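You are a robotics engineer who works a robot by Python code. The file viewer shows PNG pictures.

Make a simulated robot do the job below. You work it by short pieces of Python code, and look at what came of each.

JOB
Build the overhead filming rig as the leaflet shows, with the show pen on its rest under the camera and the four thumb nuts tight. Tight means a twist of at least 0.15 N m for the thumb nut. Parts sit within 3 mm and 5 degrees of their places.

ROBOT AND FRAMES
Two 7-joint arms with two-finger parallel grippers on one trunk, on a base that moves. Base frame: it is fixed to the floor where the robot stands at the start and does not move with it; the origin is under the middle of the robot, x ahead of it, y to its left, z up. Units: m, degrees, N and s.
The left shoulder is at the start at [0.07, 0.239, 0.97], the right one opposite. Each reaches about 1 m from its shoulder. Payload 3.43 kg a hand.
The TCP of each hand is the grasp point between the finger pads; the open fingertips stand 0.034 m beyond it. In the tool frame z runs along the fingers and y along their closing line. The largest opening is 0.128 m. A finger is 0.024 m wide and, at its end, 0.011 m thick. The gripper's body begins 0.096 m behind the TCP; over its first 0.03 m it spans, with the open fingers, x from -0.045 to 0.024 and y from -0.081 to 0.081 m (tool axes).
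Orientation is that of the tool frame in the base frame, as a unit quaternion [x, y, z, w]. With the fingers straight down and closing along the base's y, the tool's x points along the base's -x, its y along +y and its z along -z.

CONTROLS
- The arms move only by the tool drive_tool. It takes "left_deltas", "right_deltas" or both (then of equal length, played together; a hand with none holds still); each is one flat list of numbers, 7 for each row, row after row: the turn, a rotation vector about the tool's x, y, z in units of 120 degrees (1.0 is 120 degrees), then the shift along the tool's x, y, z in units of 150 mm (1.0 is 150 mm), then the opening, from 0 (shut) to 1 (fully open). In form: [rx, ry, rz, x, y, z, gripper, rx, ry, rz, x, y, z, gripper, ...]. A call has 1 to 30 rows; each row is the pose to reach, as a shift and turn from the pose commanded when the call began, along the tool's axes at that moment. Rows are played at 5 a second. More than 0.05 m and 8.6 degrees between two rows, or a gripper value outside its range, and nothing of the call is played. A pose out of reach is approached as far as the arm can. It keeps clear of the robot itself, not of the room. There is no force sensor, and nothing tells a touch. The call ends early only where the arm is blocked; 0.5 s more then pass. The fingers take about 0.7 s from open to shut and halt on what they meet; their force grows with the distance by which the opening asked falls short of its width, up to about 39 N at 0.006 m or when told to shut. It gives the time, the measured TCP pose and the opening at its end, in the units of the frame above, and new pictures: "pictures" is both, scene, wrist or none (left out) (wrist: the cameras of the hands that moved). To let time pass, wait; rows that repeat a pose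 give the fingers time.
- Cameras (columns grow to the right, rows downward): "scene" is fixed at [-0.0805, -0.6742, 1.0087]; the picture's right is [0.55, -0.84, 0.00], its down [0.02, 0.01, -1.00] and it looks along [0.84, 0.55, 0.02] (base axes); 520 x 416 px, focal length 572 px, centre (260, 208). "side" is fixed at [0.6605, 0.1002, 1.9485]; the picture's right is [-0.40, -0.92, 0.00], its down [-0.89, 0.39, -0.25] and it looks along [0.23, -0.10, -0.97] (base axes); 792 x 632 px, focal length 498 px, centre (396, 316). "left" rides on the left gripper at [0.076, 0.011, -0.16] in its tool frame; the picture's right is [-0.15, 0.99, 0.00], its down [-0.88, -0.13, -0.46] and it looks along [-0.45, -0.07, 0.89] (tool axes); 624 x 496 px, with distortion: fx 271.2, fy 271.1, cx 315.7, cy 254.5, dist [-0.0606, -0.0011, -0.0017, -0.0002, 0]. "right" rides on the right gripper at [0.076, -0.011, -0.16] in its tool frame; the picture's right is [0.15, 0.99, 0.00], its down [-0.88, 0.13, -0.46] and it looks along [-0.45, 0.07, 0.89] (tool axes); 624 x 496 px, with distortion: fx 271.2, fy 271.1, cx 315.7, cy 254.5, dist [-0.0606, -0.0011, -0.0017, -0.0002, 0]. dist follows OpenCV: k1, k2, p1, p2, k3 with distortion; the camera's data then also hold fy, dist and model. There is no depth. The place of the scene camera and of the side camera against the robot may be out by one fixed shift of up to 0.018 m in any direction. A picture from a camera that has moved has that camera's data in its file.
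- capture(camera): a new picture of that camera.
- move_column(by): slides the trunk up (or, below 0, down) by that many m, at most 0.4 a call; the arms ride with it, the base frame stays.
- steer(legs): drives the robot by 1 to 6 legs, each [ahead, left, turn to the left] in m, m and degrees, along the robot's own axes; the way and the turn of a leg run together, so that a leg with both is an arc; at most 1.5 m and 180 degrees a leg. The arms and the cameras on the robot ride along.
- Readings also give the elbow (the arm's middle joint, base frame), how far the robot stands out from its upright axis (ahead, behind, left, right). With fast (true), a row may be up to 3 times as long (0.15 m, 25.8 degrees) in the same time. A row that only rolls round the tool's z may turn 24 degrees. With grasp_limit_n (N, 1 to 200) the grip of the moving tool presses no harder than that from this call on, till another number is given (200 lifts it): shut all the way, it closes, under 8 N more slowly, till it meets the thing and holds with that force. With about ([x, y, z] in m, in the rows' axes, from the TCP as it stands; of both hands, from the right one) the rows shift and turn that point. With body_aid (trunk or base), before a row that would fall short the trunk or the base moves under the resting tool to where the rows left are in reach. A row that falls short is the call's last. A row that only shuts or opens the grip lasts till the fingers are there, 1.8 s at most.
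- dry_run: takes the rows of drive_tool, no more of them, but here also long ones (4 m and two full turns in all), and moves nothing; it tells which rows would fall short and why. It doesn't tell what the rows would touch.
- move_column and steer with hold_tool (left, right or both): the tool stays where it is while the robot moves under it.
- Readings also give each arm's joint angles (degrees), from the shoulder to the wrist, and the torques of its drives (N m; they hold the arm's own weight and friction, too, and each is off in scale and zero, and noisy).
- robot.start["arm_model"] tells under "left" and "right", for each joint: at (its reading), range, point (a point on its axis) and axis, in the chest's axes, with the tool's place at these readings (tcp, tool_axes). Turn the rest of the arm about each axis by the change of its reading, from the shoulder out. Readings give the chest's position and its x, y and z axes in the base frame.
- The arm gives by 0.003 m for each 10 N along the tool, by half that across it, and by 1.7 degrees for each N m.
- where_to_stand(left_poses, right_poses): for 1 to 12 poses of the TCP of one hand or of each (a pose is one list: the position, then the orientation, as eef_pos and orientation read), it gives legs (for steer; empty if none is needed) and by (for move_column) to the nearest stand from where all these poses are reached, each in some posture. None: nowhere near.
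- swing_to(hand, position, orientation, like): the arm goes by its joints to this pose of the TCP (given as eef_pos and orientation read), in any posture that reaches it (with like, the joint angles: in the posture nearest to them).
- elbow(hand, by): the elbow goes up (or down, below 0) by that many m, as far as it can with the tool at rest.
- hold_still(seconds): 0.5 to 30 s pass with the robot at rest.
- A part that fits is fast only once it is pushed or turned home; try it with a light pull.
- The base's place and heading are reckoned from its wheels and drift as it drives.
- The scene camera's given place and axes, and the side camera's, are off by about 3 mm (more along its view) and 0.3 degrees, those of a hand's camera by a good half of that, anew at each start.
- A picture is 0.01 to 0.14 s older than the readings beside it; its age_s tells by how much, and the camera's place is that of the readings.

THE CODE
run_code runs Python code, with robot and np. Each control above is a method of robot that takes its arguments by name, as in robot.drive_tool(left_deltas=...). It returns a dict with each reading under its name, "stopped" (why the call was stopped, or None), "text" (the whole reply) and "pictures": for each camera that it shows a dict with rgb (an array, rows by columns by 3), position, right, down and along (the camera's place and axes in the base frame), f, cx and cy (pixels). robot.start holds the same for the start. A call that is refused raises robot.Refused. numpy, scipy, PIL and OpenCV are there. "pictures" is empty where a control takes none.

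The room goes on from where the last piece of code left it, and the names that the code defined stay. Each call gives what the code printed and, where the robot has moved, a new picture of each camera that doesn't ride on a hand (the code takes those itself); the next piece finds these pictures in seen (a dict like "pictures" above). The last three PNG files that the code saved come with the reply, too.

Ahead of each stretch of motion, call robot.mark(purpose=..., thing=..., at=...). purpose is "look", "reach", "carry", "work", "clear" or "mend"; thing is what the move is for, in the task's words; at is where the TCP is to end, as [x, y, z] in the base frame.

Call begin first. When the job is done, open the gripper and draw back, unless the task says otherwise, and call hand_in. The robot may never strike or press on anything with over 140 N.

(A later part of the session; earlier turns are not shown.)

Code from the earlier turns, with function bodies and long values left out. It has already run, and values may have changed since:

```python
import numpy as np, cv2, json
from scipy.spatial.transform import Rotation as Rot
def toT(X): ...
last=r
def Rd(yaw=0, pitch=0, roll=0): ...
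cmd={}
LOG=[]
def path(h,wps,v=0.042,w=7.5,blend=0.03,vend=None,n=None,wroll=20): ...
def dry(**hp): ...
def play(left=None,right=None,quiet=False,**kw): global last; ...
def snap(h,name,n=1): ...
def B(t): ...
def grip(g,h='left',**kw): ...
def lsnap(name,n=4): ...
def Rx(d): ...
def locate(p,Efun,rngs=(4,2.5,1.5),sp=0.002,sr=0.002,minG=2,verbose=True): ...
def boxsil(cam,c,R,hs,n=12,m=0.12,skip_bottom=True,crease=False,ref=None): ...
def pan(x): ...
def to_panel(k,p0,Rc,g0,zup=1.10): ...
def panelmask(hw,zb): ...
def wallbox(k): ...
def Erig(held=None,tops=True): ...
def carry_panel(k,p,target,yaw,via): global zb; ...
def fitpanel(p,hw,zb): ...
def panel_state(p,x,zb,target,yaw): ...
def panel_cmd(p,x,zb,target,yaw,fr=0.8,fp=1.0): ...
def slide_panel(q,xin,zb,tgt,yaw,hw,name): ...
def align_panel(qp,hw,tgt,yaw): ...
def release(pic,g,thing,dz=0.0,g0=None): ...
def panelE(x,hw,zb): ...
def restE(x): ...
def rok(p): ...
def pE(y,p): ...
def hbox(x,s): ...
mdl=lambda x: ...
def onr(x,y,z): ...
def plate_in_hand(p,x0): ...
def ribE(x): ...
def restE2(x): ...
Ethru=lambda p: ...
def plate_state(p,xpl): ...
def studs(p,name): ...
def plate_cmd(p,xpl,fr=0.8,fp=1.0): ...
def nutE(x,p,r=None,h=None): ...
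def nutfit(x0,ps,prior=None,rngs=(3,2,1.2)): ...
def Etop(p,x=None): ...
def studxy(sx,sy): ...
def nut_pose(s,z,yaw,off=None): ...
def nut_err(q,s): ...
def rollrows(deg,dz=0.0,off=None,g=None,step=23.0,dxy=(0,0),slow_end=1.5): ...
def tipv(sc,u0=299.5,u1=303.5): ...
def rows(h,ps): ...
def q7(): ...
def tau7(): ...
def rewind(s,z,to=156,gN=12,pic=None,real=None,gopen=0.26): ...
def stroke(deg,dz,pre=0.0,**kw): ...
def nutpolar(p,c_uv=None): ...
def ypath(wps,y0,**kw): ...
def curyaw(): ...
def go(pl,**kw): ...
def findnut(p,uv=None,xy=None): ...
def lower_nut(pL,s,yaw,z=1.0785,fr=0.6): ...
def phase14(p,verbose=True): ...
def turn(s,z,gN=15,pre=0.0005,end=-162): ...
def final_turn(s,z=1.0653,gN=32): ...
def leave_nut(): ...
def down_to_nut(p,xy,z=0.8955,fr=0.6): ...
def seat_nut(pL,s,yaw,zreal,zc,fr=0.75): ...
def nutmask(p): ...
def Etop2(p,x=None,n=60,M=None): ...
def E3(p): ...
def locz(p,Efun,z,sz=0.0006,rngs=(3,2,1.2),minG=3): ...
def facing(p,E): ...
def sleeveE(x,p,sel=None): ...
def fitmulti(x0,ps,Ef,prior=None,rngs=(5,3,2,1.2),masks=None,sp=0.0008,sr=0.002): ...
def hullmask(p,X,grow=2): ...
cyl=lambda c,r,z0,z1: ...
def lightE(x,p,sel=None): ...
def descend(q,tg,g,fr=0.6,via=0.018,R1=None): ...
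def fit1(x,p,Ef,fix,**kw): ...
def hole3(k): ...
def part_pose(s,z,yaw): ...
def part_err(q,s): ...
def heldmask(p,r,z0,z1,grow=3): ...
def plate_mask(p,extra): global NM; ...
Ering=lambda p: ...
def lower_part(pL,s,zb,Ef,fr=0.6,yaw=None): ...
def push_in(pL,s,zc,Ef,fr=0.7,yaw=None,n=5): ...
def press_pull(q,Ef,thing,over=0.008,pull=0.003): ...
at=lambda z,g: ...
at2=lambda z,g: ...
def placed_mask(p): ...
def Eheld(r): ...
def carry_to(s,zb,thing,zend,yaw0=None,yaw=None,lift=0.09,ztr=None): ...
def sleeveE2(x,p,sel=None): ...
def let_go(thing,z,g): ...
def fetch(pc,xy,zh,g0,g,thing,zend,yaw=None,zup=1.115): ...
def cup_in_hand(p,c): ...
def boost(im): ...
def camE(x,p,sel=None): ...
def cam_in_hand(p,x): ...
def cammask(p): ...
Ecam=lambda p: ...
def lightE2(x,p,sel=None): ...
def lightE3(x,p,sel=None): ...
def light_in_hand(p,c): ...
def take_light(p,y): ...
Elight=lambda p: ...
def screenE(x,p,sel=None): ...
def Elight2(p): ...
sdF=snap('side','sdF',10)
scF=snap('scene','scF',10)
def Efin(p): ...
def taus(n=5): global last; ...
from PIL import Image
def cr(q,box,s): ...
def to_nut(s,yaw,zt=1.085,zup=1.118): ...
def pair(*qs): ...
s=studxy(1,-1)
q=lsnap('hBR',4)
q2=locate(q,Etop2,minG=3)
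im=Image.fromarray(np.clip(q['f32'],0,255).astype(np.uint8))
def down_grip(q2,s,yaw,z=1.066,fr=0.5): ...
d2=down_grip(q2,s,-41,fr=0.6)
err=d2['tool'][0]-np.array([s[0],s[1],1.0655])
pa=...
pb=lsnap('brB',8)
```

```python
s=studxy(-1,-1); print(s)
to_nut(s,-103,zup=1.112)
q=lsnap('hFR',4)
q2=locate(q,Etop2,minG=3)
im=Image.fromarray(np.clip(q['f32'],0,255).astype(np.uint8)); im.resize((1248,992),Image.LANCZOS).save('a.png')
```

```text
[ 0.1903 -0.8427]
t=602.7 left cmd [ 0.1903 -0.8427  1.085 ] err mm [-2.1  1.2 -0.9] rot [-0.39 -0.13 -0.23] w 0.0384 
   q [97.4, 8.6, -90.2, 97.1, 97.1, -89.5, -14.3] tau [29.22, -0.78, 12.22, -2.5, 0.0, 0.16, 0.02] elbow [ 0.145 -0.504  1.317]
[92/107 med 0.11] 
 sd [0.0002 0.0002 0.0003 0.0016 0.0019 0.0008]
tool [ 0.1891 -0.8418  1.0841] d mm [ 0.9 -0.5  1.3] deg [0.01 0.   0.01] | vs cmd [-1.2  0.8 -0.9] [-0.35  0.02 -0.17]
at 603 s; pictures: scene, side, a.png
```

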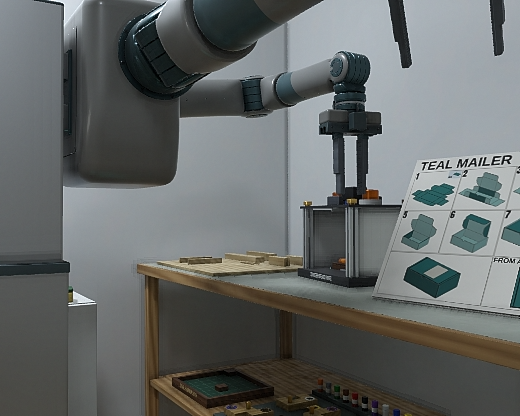

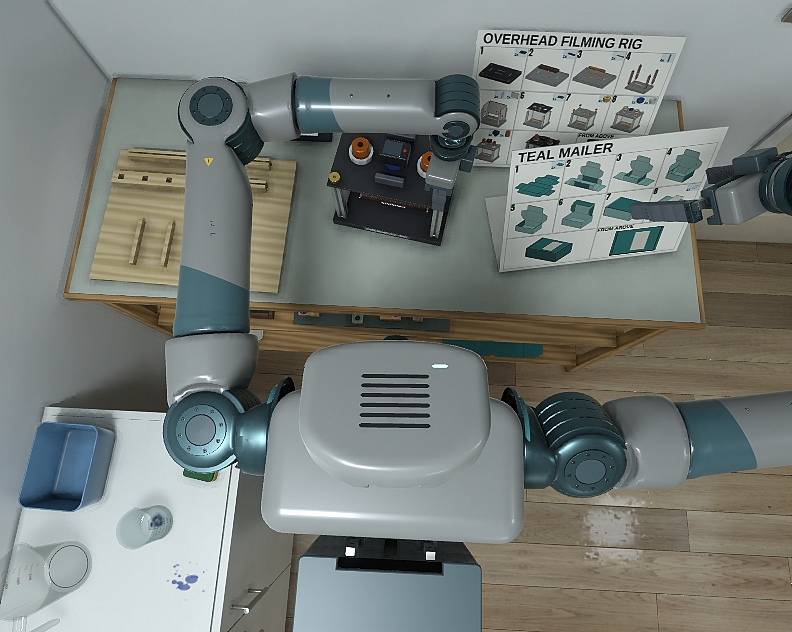

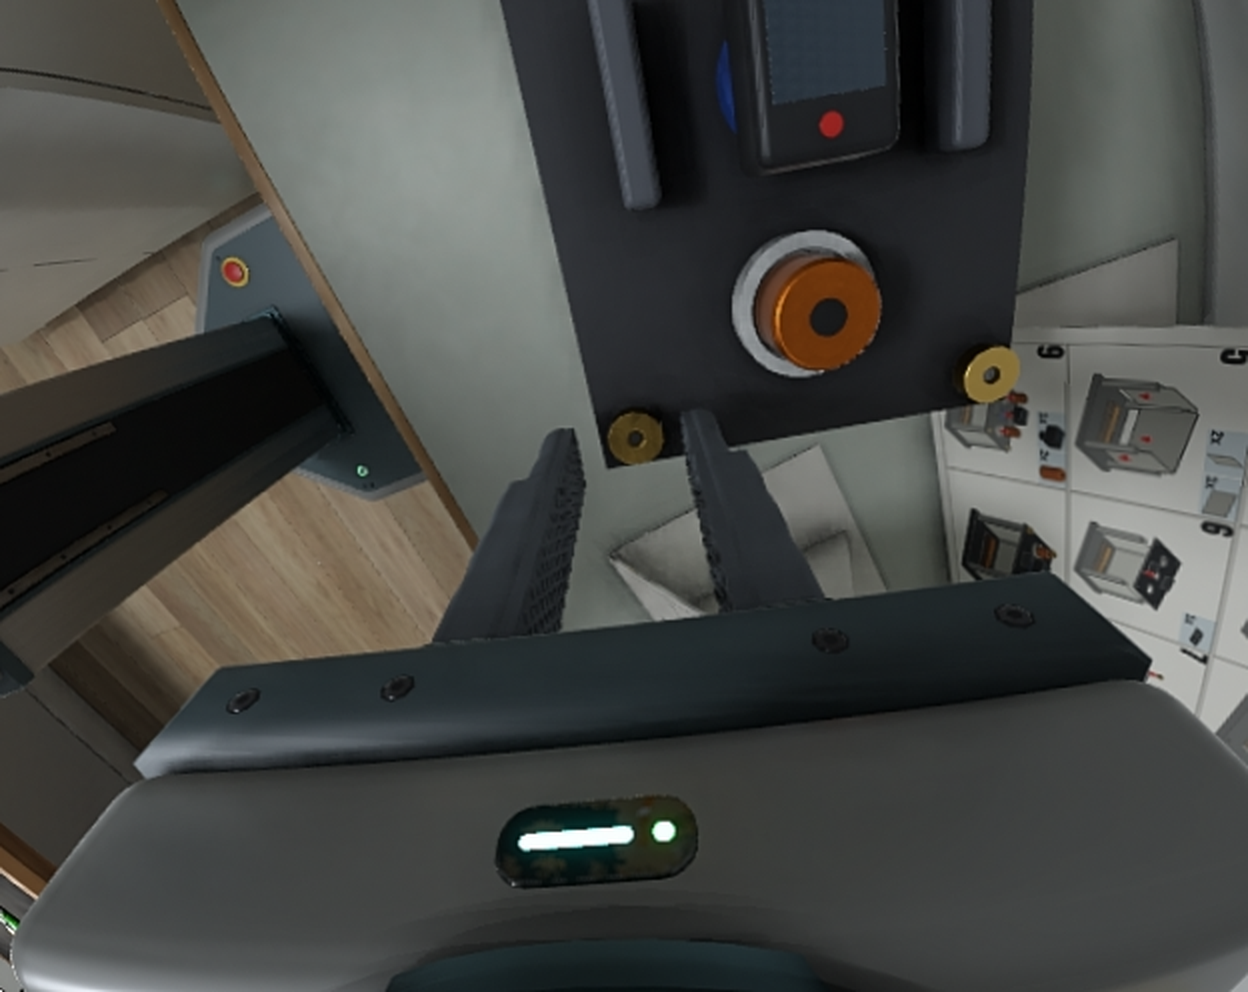

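```python
d2=down_grip(q2,s,-103,fr=0.5)
err=d2['tool'][0]-np.array([s[0],s[1],1.0655]); print(err*1000)
if np.abs(err[:2]).max()<0.002 and abs(err[2])<0.0025:
    robot.mark(purpose="work",thing="thumb nut",at=B((s[0],s[1],1.066)))
    grip(0.0,grasp_limit_n=200)
    pa=lsnap('frA',8); phase14(pa)
    if 0.0195<pa['w']<0.022:
        stroke(66,0.0,grasp_limit_n=200)
        pb=lsnap('frB',8); phase14(pb)
        pair(pa,pb)
        _=locate(pb,Etop2,minG=3)
```

```text
t=604.2 left cmd [ 0.1908 -0.8431  1.0665] err mm [ 0.3  1.6 -1.7] rot [-0.23 -0.11 -0.23] w 0.0338 
   q [96.0, 8.6, -91.1, 97.1, 95.6, -88.7, -14.5] tau [28.94, -1.02, 12.34, -2.17, -0.15, 0.07, 0.1] elbow [ 0.148 -0.501  1.303]
[87/102 med 0.11] 
 sd [0.0001 0.0002 0.0003 0.0015 0.0018 0.0008]
tool [ 0.1908 -0.841   1.0657] d mm [-0.6  0.5  1.4] deg [ 0.05  0.06 -0.04] | vs cmd [-0.1  2.  -0.7] [-0.3  -0.01 -0.22]
[0.5116 1.6124 0.2366]
t=604.8 left cmd [ 0.1908 -0.8431  1.0665] err mm [ 0.4  1.4 -1.6] rot [-0.09  0.07 -0.23] w 0.0203 
   q [95.9, 8.4, -91.1, 96.9, 95.7, -88.8, -14.6] tau [29.36, -0.83, 11.88, -1.43, -0.41, 0.36, 0.1] elbow [ 0.146 -0.503  1.306]
yaw  -103.0 phase in hand  25.7 in room   0.1 amp 0.087 noise 0.055 c [-0.38 -0.13] w 0.0203
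t=606.3 left cmd [ 0.1908 -0.8431  1.0665] err mm [ 1.   0.9 -0.8] rot [-0.25  0.04  0.27] w 0.0207 
   q [94.1, 8.4, -88.8, 96.9, 94.0, -91.0, -79.9] tau [29.06, -1.19, 12.25, -0.29, 0.19, 0.22, -0.01] elbow [ 0.144 -0.504  1.295]
yaw  -169.0 phase in hand  14.2 in room   3.2 amp 0.052 noise 0.059 c [-1.05 -0.08] w 0.0207
[102/121 med 0.10] 
 sd [0.0002 0.0001 0.0003 0.0014 0.0016 0.0007]
tool [ 0.1922 -0.8417  1.0662] d mm [0.1 0.7 1.1] deg [ 0.01  0.03 -0.04] | vs cmd [ 1.3  1.3 -0.3] [-0.22  0.01  0.32]
at 606 s; pictures: scene, side, a.png
```

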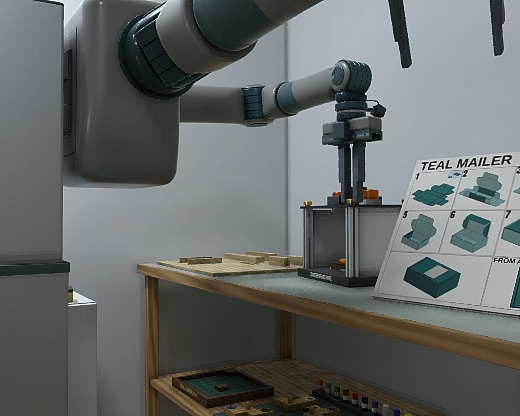

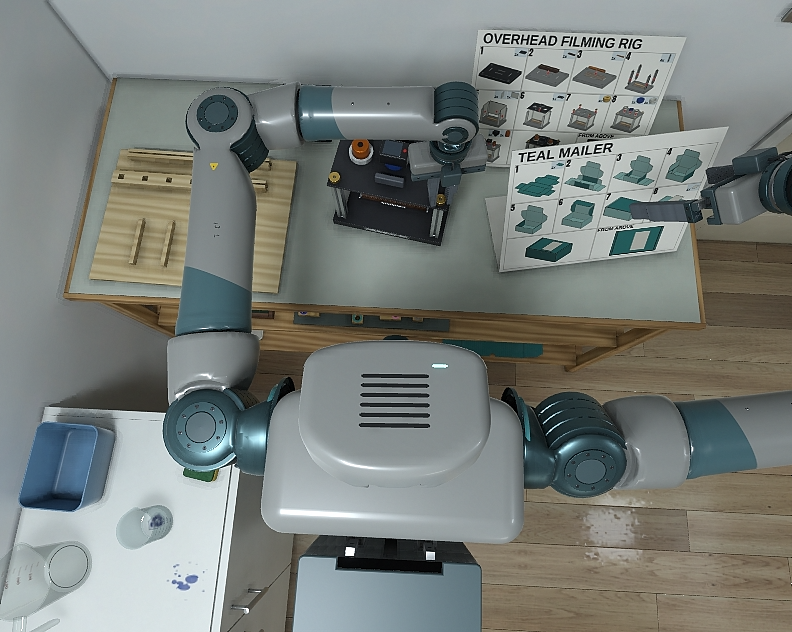

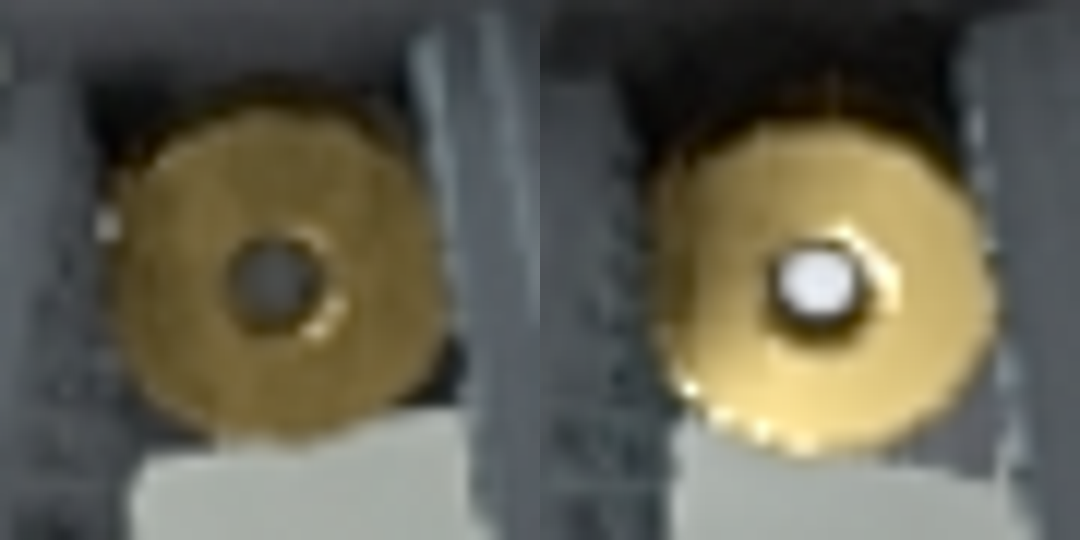

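```python
Ls=[L_ for L_ in LOG if L_['h']=='left']
rowsL=[]
for a_,b_ in zip(Ls[:-1],Ls[1:]):
    dq=b_['q'][6]-a_['q'][6]
    lag=Rot.from_matrix(b_['R']@b_['cR'].T).as_rotvec(degrees=True)[2]
    vert=b_['cR'][2,2]<-0.999
    rowsL.append((b_['t'],dq,b_['w'],b_['tau'][6],lag,vert,b_['cp'][2],np.linalg.norm(b_['cp']-a_['cp'])))
A=np.array(rowsL,float)
nut=(A[:,2]>0.0195)&(A[:,2]<0.0225)&(A[:,6]>1.06)&(A[:,6]<1.085)&(A[:,7]<0.01)&(A[:,1]<-8)
for r_ in A[nut]: print(np.round(r_,4))
for nm,m in (('cw free, no nut',(A[:,1]<-8)&~nut&(A[:,5]>0)),('ccw',(A[:,1]>8)&(A[:,5]>0)),('still',(abs(A[:,1])<2)&(A[:,5]>0))):
    print(nm,m.sum(),'tau',A[m,3].mean().round(3),A[m,3].std().round(3),'lag',A[m,4].mean().round(2),A[m,4].std().round(2))
```

```text
[ 224.2    -153.8       0.0209    0.19     -0.0962    1.        1.0654    0.0018]
[ 226.6    -157.2       0.0209    0.05     -0.2338    1.        1.0649    0.0017]
[ 235.4    -309.        0.0213   -0.06     -0.3876    1.        1.063     0.0025]
[ 244.2    -313.7       0.0213    0.09     -0.1876    1.        1.0633    0.0015]
[ 252.     -156.1       0.0211    0.05     -0.2677    1.        1.064     0.0005]
[ 254.2    -156.9       0.0211    0.15     -0.0066    1.        1.0635    0.0005]
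[260.8    -77.9      0.021    0.12    -0.2384   1.       1.0643   0.0002]
[262.3    -78.4      0.021    0.09    -0.1524   1.       1.0641   0.0002]
[263.8    -78.6      0.0211  -0.01    -0.0695   1.       1.0639   0.0002]
[265.4    -78.6      0.0211   0.06     0.0332   1.       1.0637   0.0002]
[271.7    -77.8      0.0209   0.07     0.275    1.       1.0644   0.0001]
[273.3    -78.6      0.0209   0.06     0.0087   1.       1.0643   0.0001]
[274.8    -78.5      0.0211   0.05     0.1017   1.       1.0642   0.0001]
[276.2    -78.4      0.0213   0.07     0.2728   1.       1.0641   0.0001]
[280.     -14.8      0.0207   0.06    -0.1058   1.       1.064    0.    ]
[280.9    -15.2      0.0211  -0.02    -0.0053   1.       1.064    0.    ]
[282.4     -9.5      0.021    0.01     0.0923   1.       1.064    0.    ]
[ 303.6    -317.3       0.021     0.14      0.4278    1.        1.0655    0.0008]
[ 312.6    -320.7       0.0208    0.05     -0.0664    1.        1.0637    0.0021]
[ 321.5    -320.5       0.021     0.09      0.018     1.        1.0638    0.0014]
[ 331.3    -320.9       0.021     0.12     -0.2058    1.        1.0634    0.0014]
[ 340.     -309.6       0.0209   -0.02      0.2619    1.        1.0645    0.0008]
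[340.8    -13.4      0.0206   0.03     0.291    1.       1.0645   0.    ]
[ 361.3    -322.2       0.0209    0.08      0.4782    1.        1.0652    0.0012]
[ 370.8    -324.8       0.0212    0.1       0.0666    1.        1.0639    0.0021]
[ 379.9    -324.5       0.0212    0.12     -0.0334    1.        1.0641    0.0014]
[ 388.8    -325.2       0.021     0.09     -0.0892    1.        1.0638    0.0014]
[ 397.5    -313.2       0.0208   -0.04      0.3423    1.        1.0647    0.0008]
[398.4    -12.7      0.0207   0.01     0.6735   1.       1.0647   0.    ]
[ 418.2    -323.1       0.0211    0.07      0.0517    1.        1.0647    0.0009]
[ 427.2    -325.3       0.0215    0.11     -0.0682    1.        1.0639    0.0021]
[ 436.2    -324.3       0.0209    0.03     -0.0552    1.        1.0641    0.0014]
[ 445.1    -324.        0.0212    0.1       0.3047    1.        1.0638    0.0014]
[ 453.5    -312.9       0.0209   -0.04      0.2428    1.        1.0647    0.0008]
[454.3    -12.4      0.0205   0.       0.5856   1.       1.0647   0.    ]
[579.3    -12.6      0.0201  -0.01     0.3327   1.       1.0655   0.    ]
[584.1    -44.8      0.0207  -0.01     0.2707   1.       1.067    0.0015]
[593.5    -62.       0.0206  -0.06     0.4556   1.       1.0665   0.    ]
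[600.     -62.1      0.021   -0.05    -0.1294   1.       1.0665   0.    ]
[606.3    -65.3      0.0207  -0.01     0.2681   1.       1.0665   0.    ]
cw free, no nut 15 tau 0.158 0.033 lag -0.03 0.19
ccw 45 tau 0.116 0.051 lag 0.02 0.17
still 157 tau 0.12 0.051 lag 0.03 0.19
at 606 s; pictures: none, as the robot has not moved
```

```python
p0=cmd['left'][0].copy(); y0=curyaw(); print(y0)
end=(0.15,-0.50,1.20)
pl=ypath([((p0[0],p0[1],1.135),y0,0.30),(end,y0,1.0)],y0,v=0.04,w=8.4,blend=0.025)
print(dry(left=pl))
robot.mark(purpose="clear",thing="thumb nut",at=B(end))
play(left=[(p0,cmd['left'][1],0.26)],quiet=True)
pl=ypath([((p0[0],p0[1],1.135),y0,0.30),(end,y0,1.0)],y0,v=0.04,w=8.4,blend=0.025)
go(pl)
sdH=snap('side','sdH',6); scH=snap('scene','scH',6); lH=lsnap('lH',4)
a=cr(sdF,(320,105,470,255),5); b=cr(sdH,(320,105,470,255),5)
W=Image.new('RGB',(1500,750)); W.paste(a,(0,0)); W.paste(b,(750,0)); W.save('a.png')
a=cr(scF,(285,175,415,300),6); b=cr(scH,(285,175,415,300),6)
W=Image.new('RGB',(1560,750)); W.paste(a,(0,0)); W.paste(b,(780,0)); W.save('b.png')
Image.fromarray(np.clip(lH['f32'],0,255).astype(np.uint8)).resize((1248,992),Image.LANCZOS).save('c.png')
```

```text
-169.00000000000003
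every row is in reach
None
t=610.1 left cmd [ 0.15 -0.5   1.2 ] err mm [-0.4  1.6 -3.6] rot [-0.8  -0.15  0.14] w 0.1282 
   q [103.3, 53.2, -78.2, 117.2, 107.9, -105.1, -101.2] tau [23.1, -5.43, 10.37, -3.37, 0.03, 0.05, 0.22] elbow [-0.005 -0.211  1.328]
at 610 s; pictures: scene, side, a.png, b.png, c.png
```

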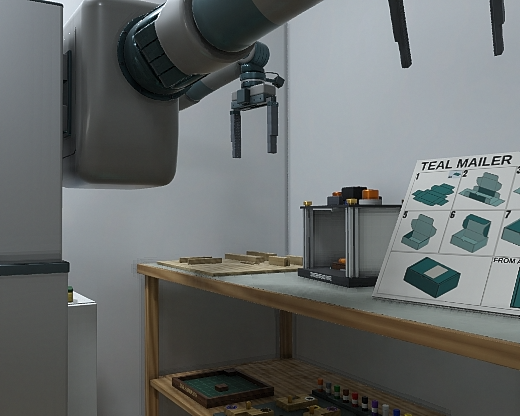

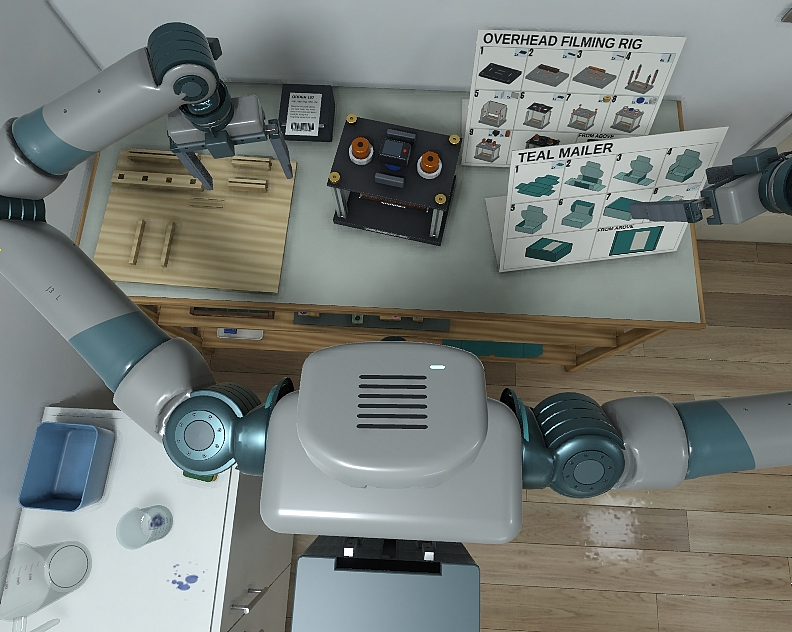

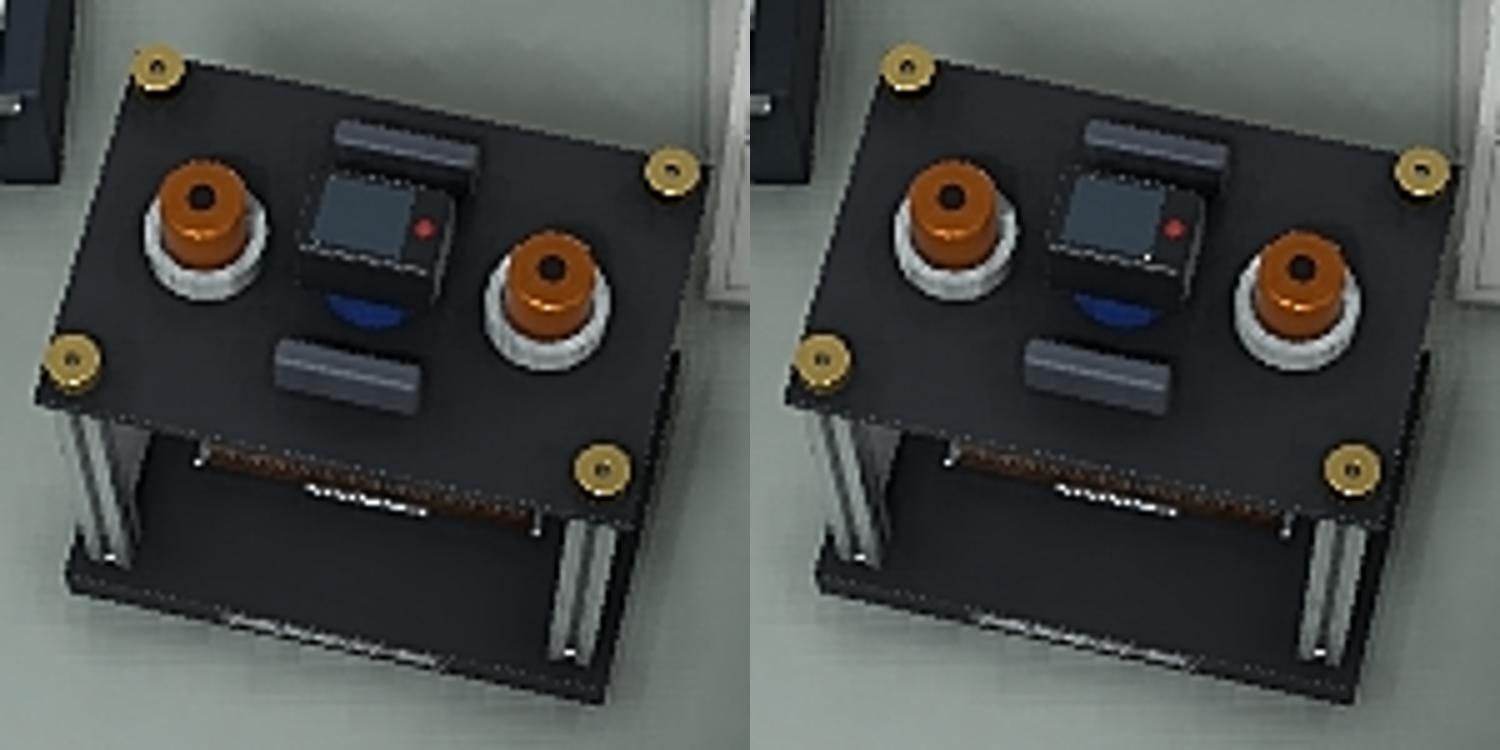

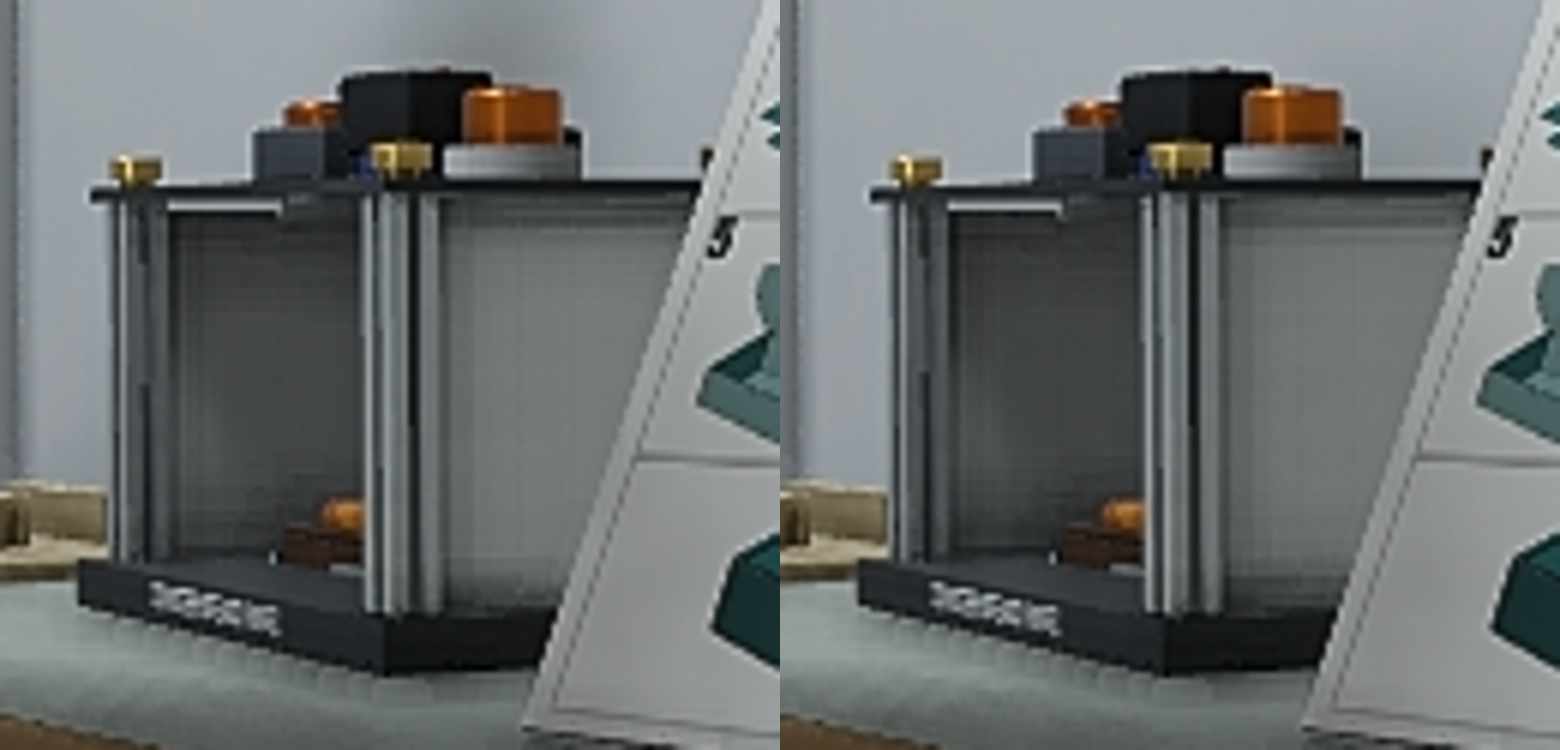

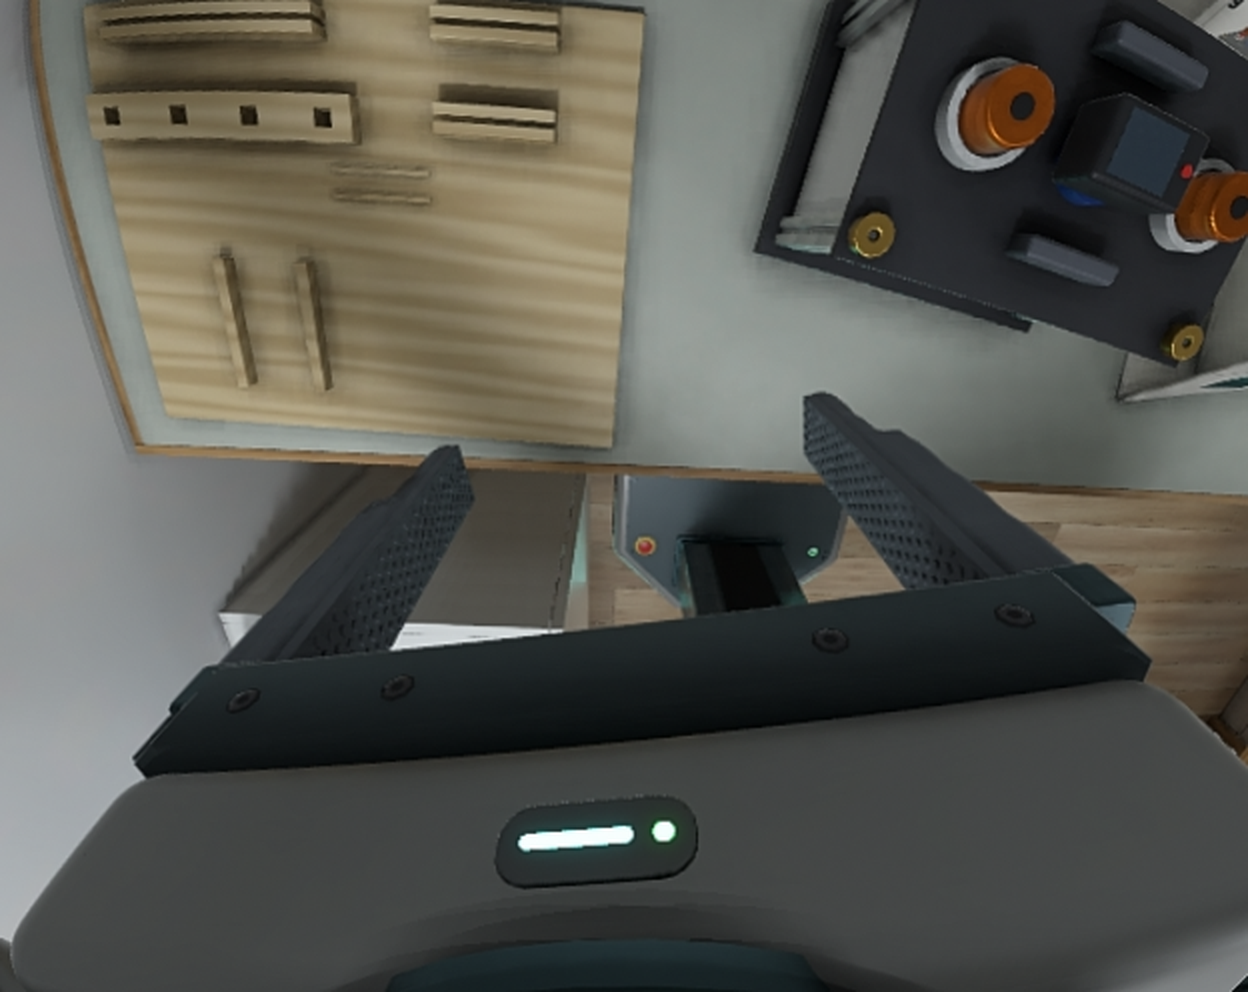

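```python
def ray(p,u,v):
    return np.array(p['position']), p['along']+(u-p['cx'])/p['f']*p['right']+(v-p['cy'])/p['f']*p['down']
print('side pos',sdH['position'],'scene pos',scH['position'])
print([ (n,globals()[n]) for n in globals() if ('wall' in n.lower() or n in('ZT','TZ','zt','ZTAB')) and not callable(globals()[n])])
for uv in [(64,298),(112,78)]:
    o,d=ray(sdH,*uv)
    for z in (0.86,0.88): print(uv,z,(o+d*(z-o[2])/d[2]).round(3))
# vertical room corner: seen in the side picture through (38,0),(107,78) and in the scene picture at u=287
o1,d1=ray(sdH,70,38); o2,d2_=ray(scH,287,120)
t=np.linalg.solve(np.stack([d1[:2],-d2_[:2]],1),(o2-o1)[:2]); print('room corner',(o1+d1*t[0]).round(3))
print('elbow',toT(last['left_elbow']),'tau',last['left_joint torques'],'right w',last.get('right_grip_width'))
```

```text
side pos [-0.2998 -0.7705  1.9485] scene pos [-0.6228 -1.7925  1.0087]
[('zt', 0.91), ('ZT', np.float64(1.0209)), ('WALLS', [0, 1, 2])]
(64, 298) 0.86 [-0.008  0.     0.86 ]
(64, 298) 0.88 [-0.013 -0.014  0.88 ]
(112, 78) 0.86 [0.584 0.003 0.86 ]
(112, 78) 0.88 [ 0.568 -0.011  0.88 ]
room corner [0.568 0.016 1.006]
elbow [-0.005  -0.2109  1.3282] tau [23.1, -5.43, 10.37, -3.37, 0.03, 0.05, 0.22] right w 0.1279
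at 610 s; pictures: none, as the robot has not moved
```

Request:
hand_in()

```text
Handed in.
```

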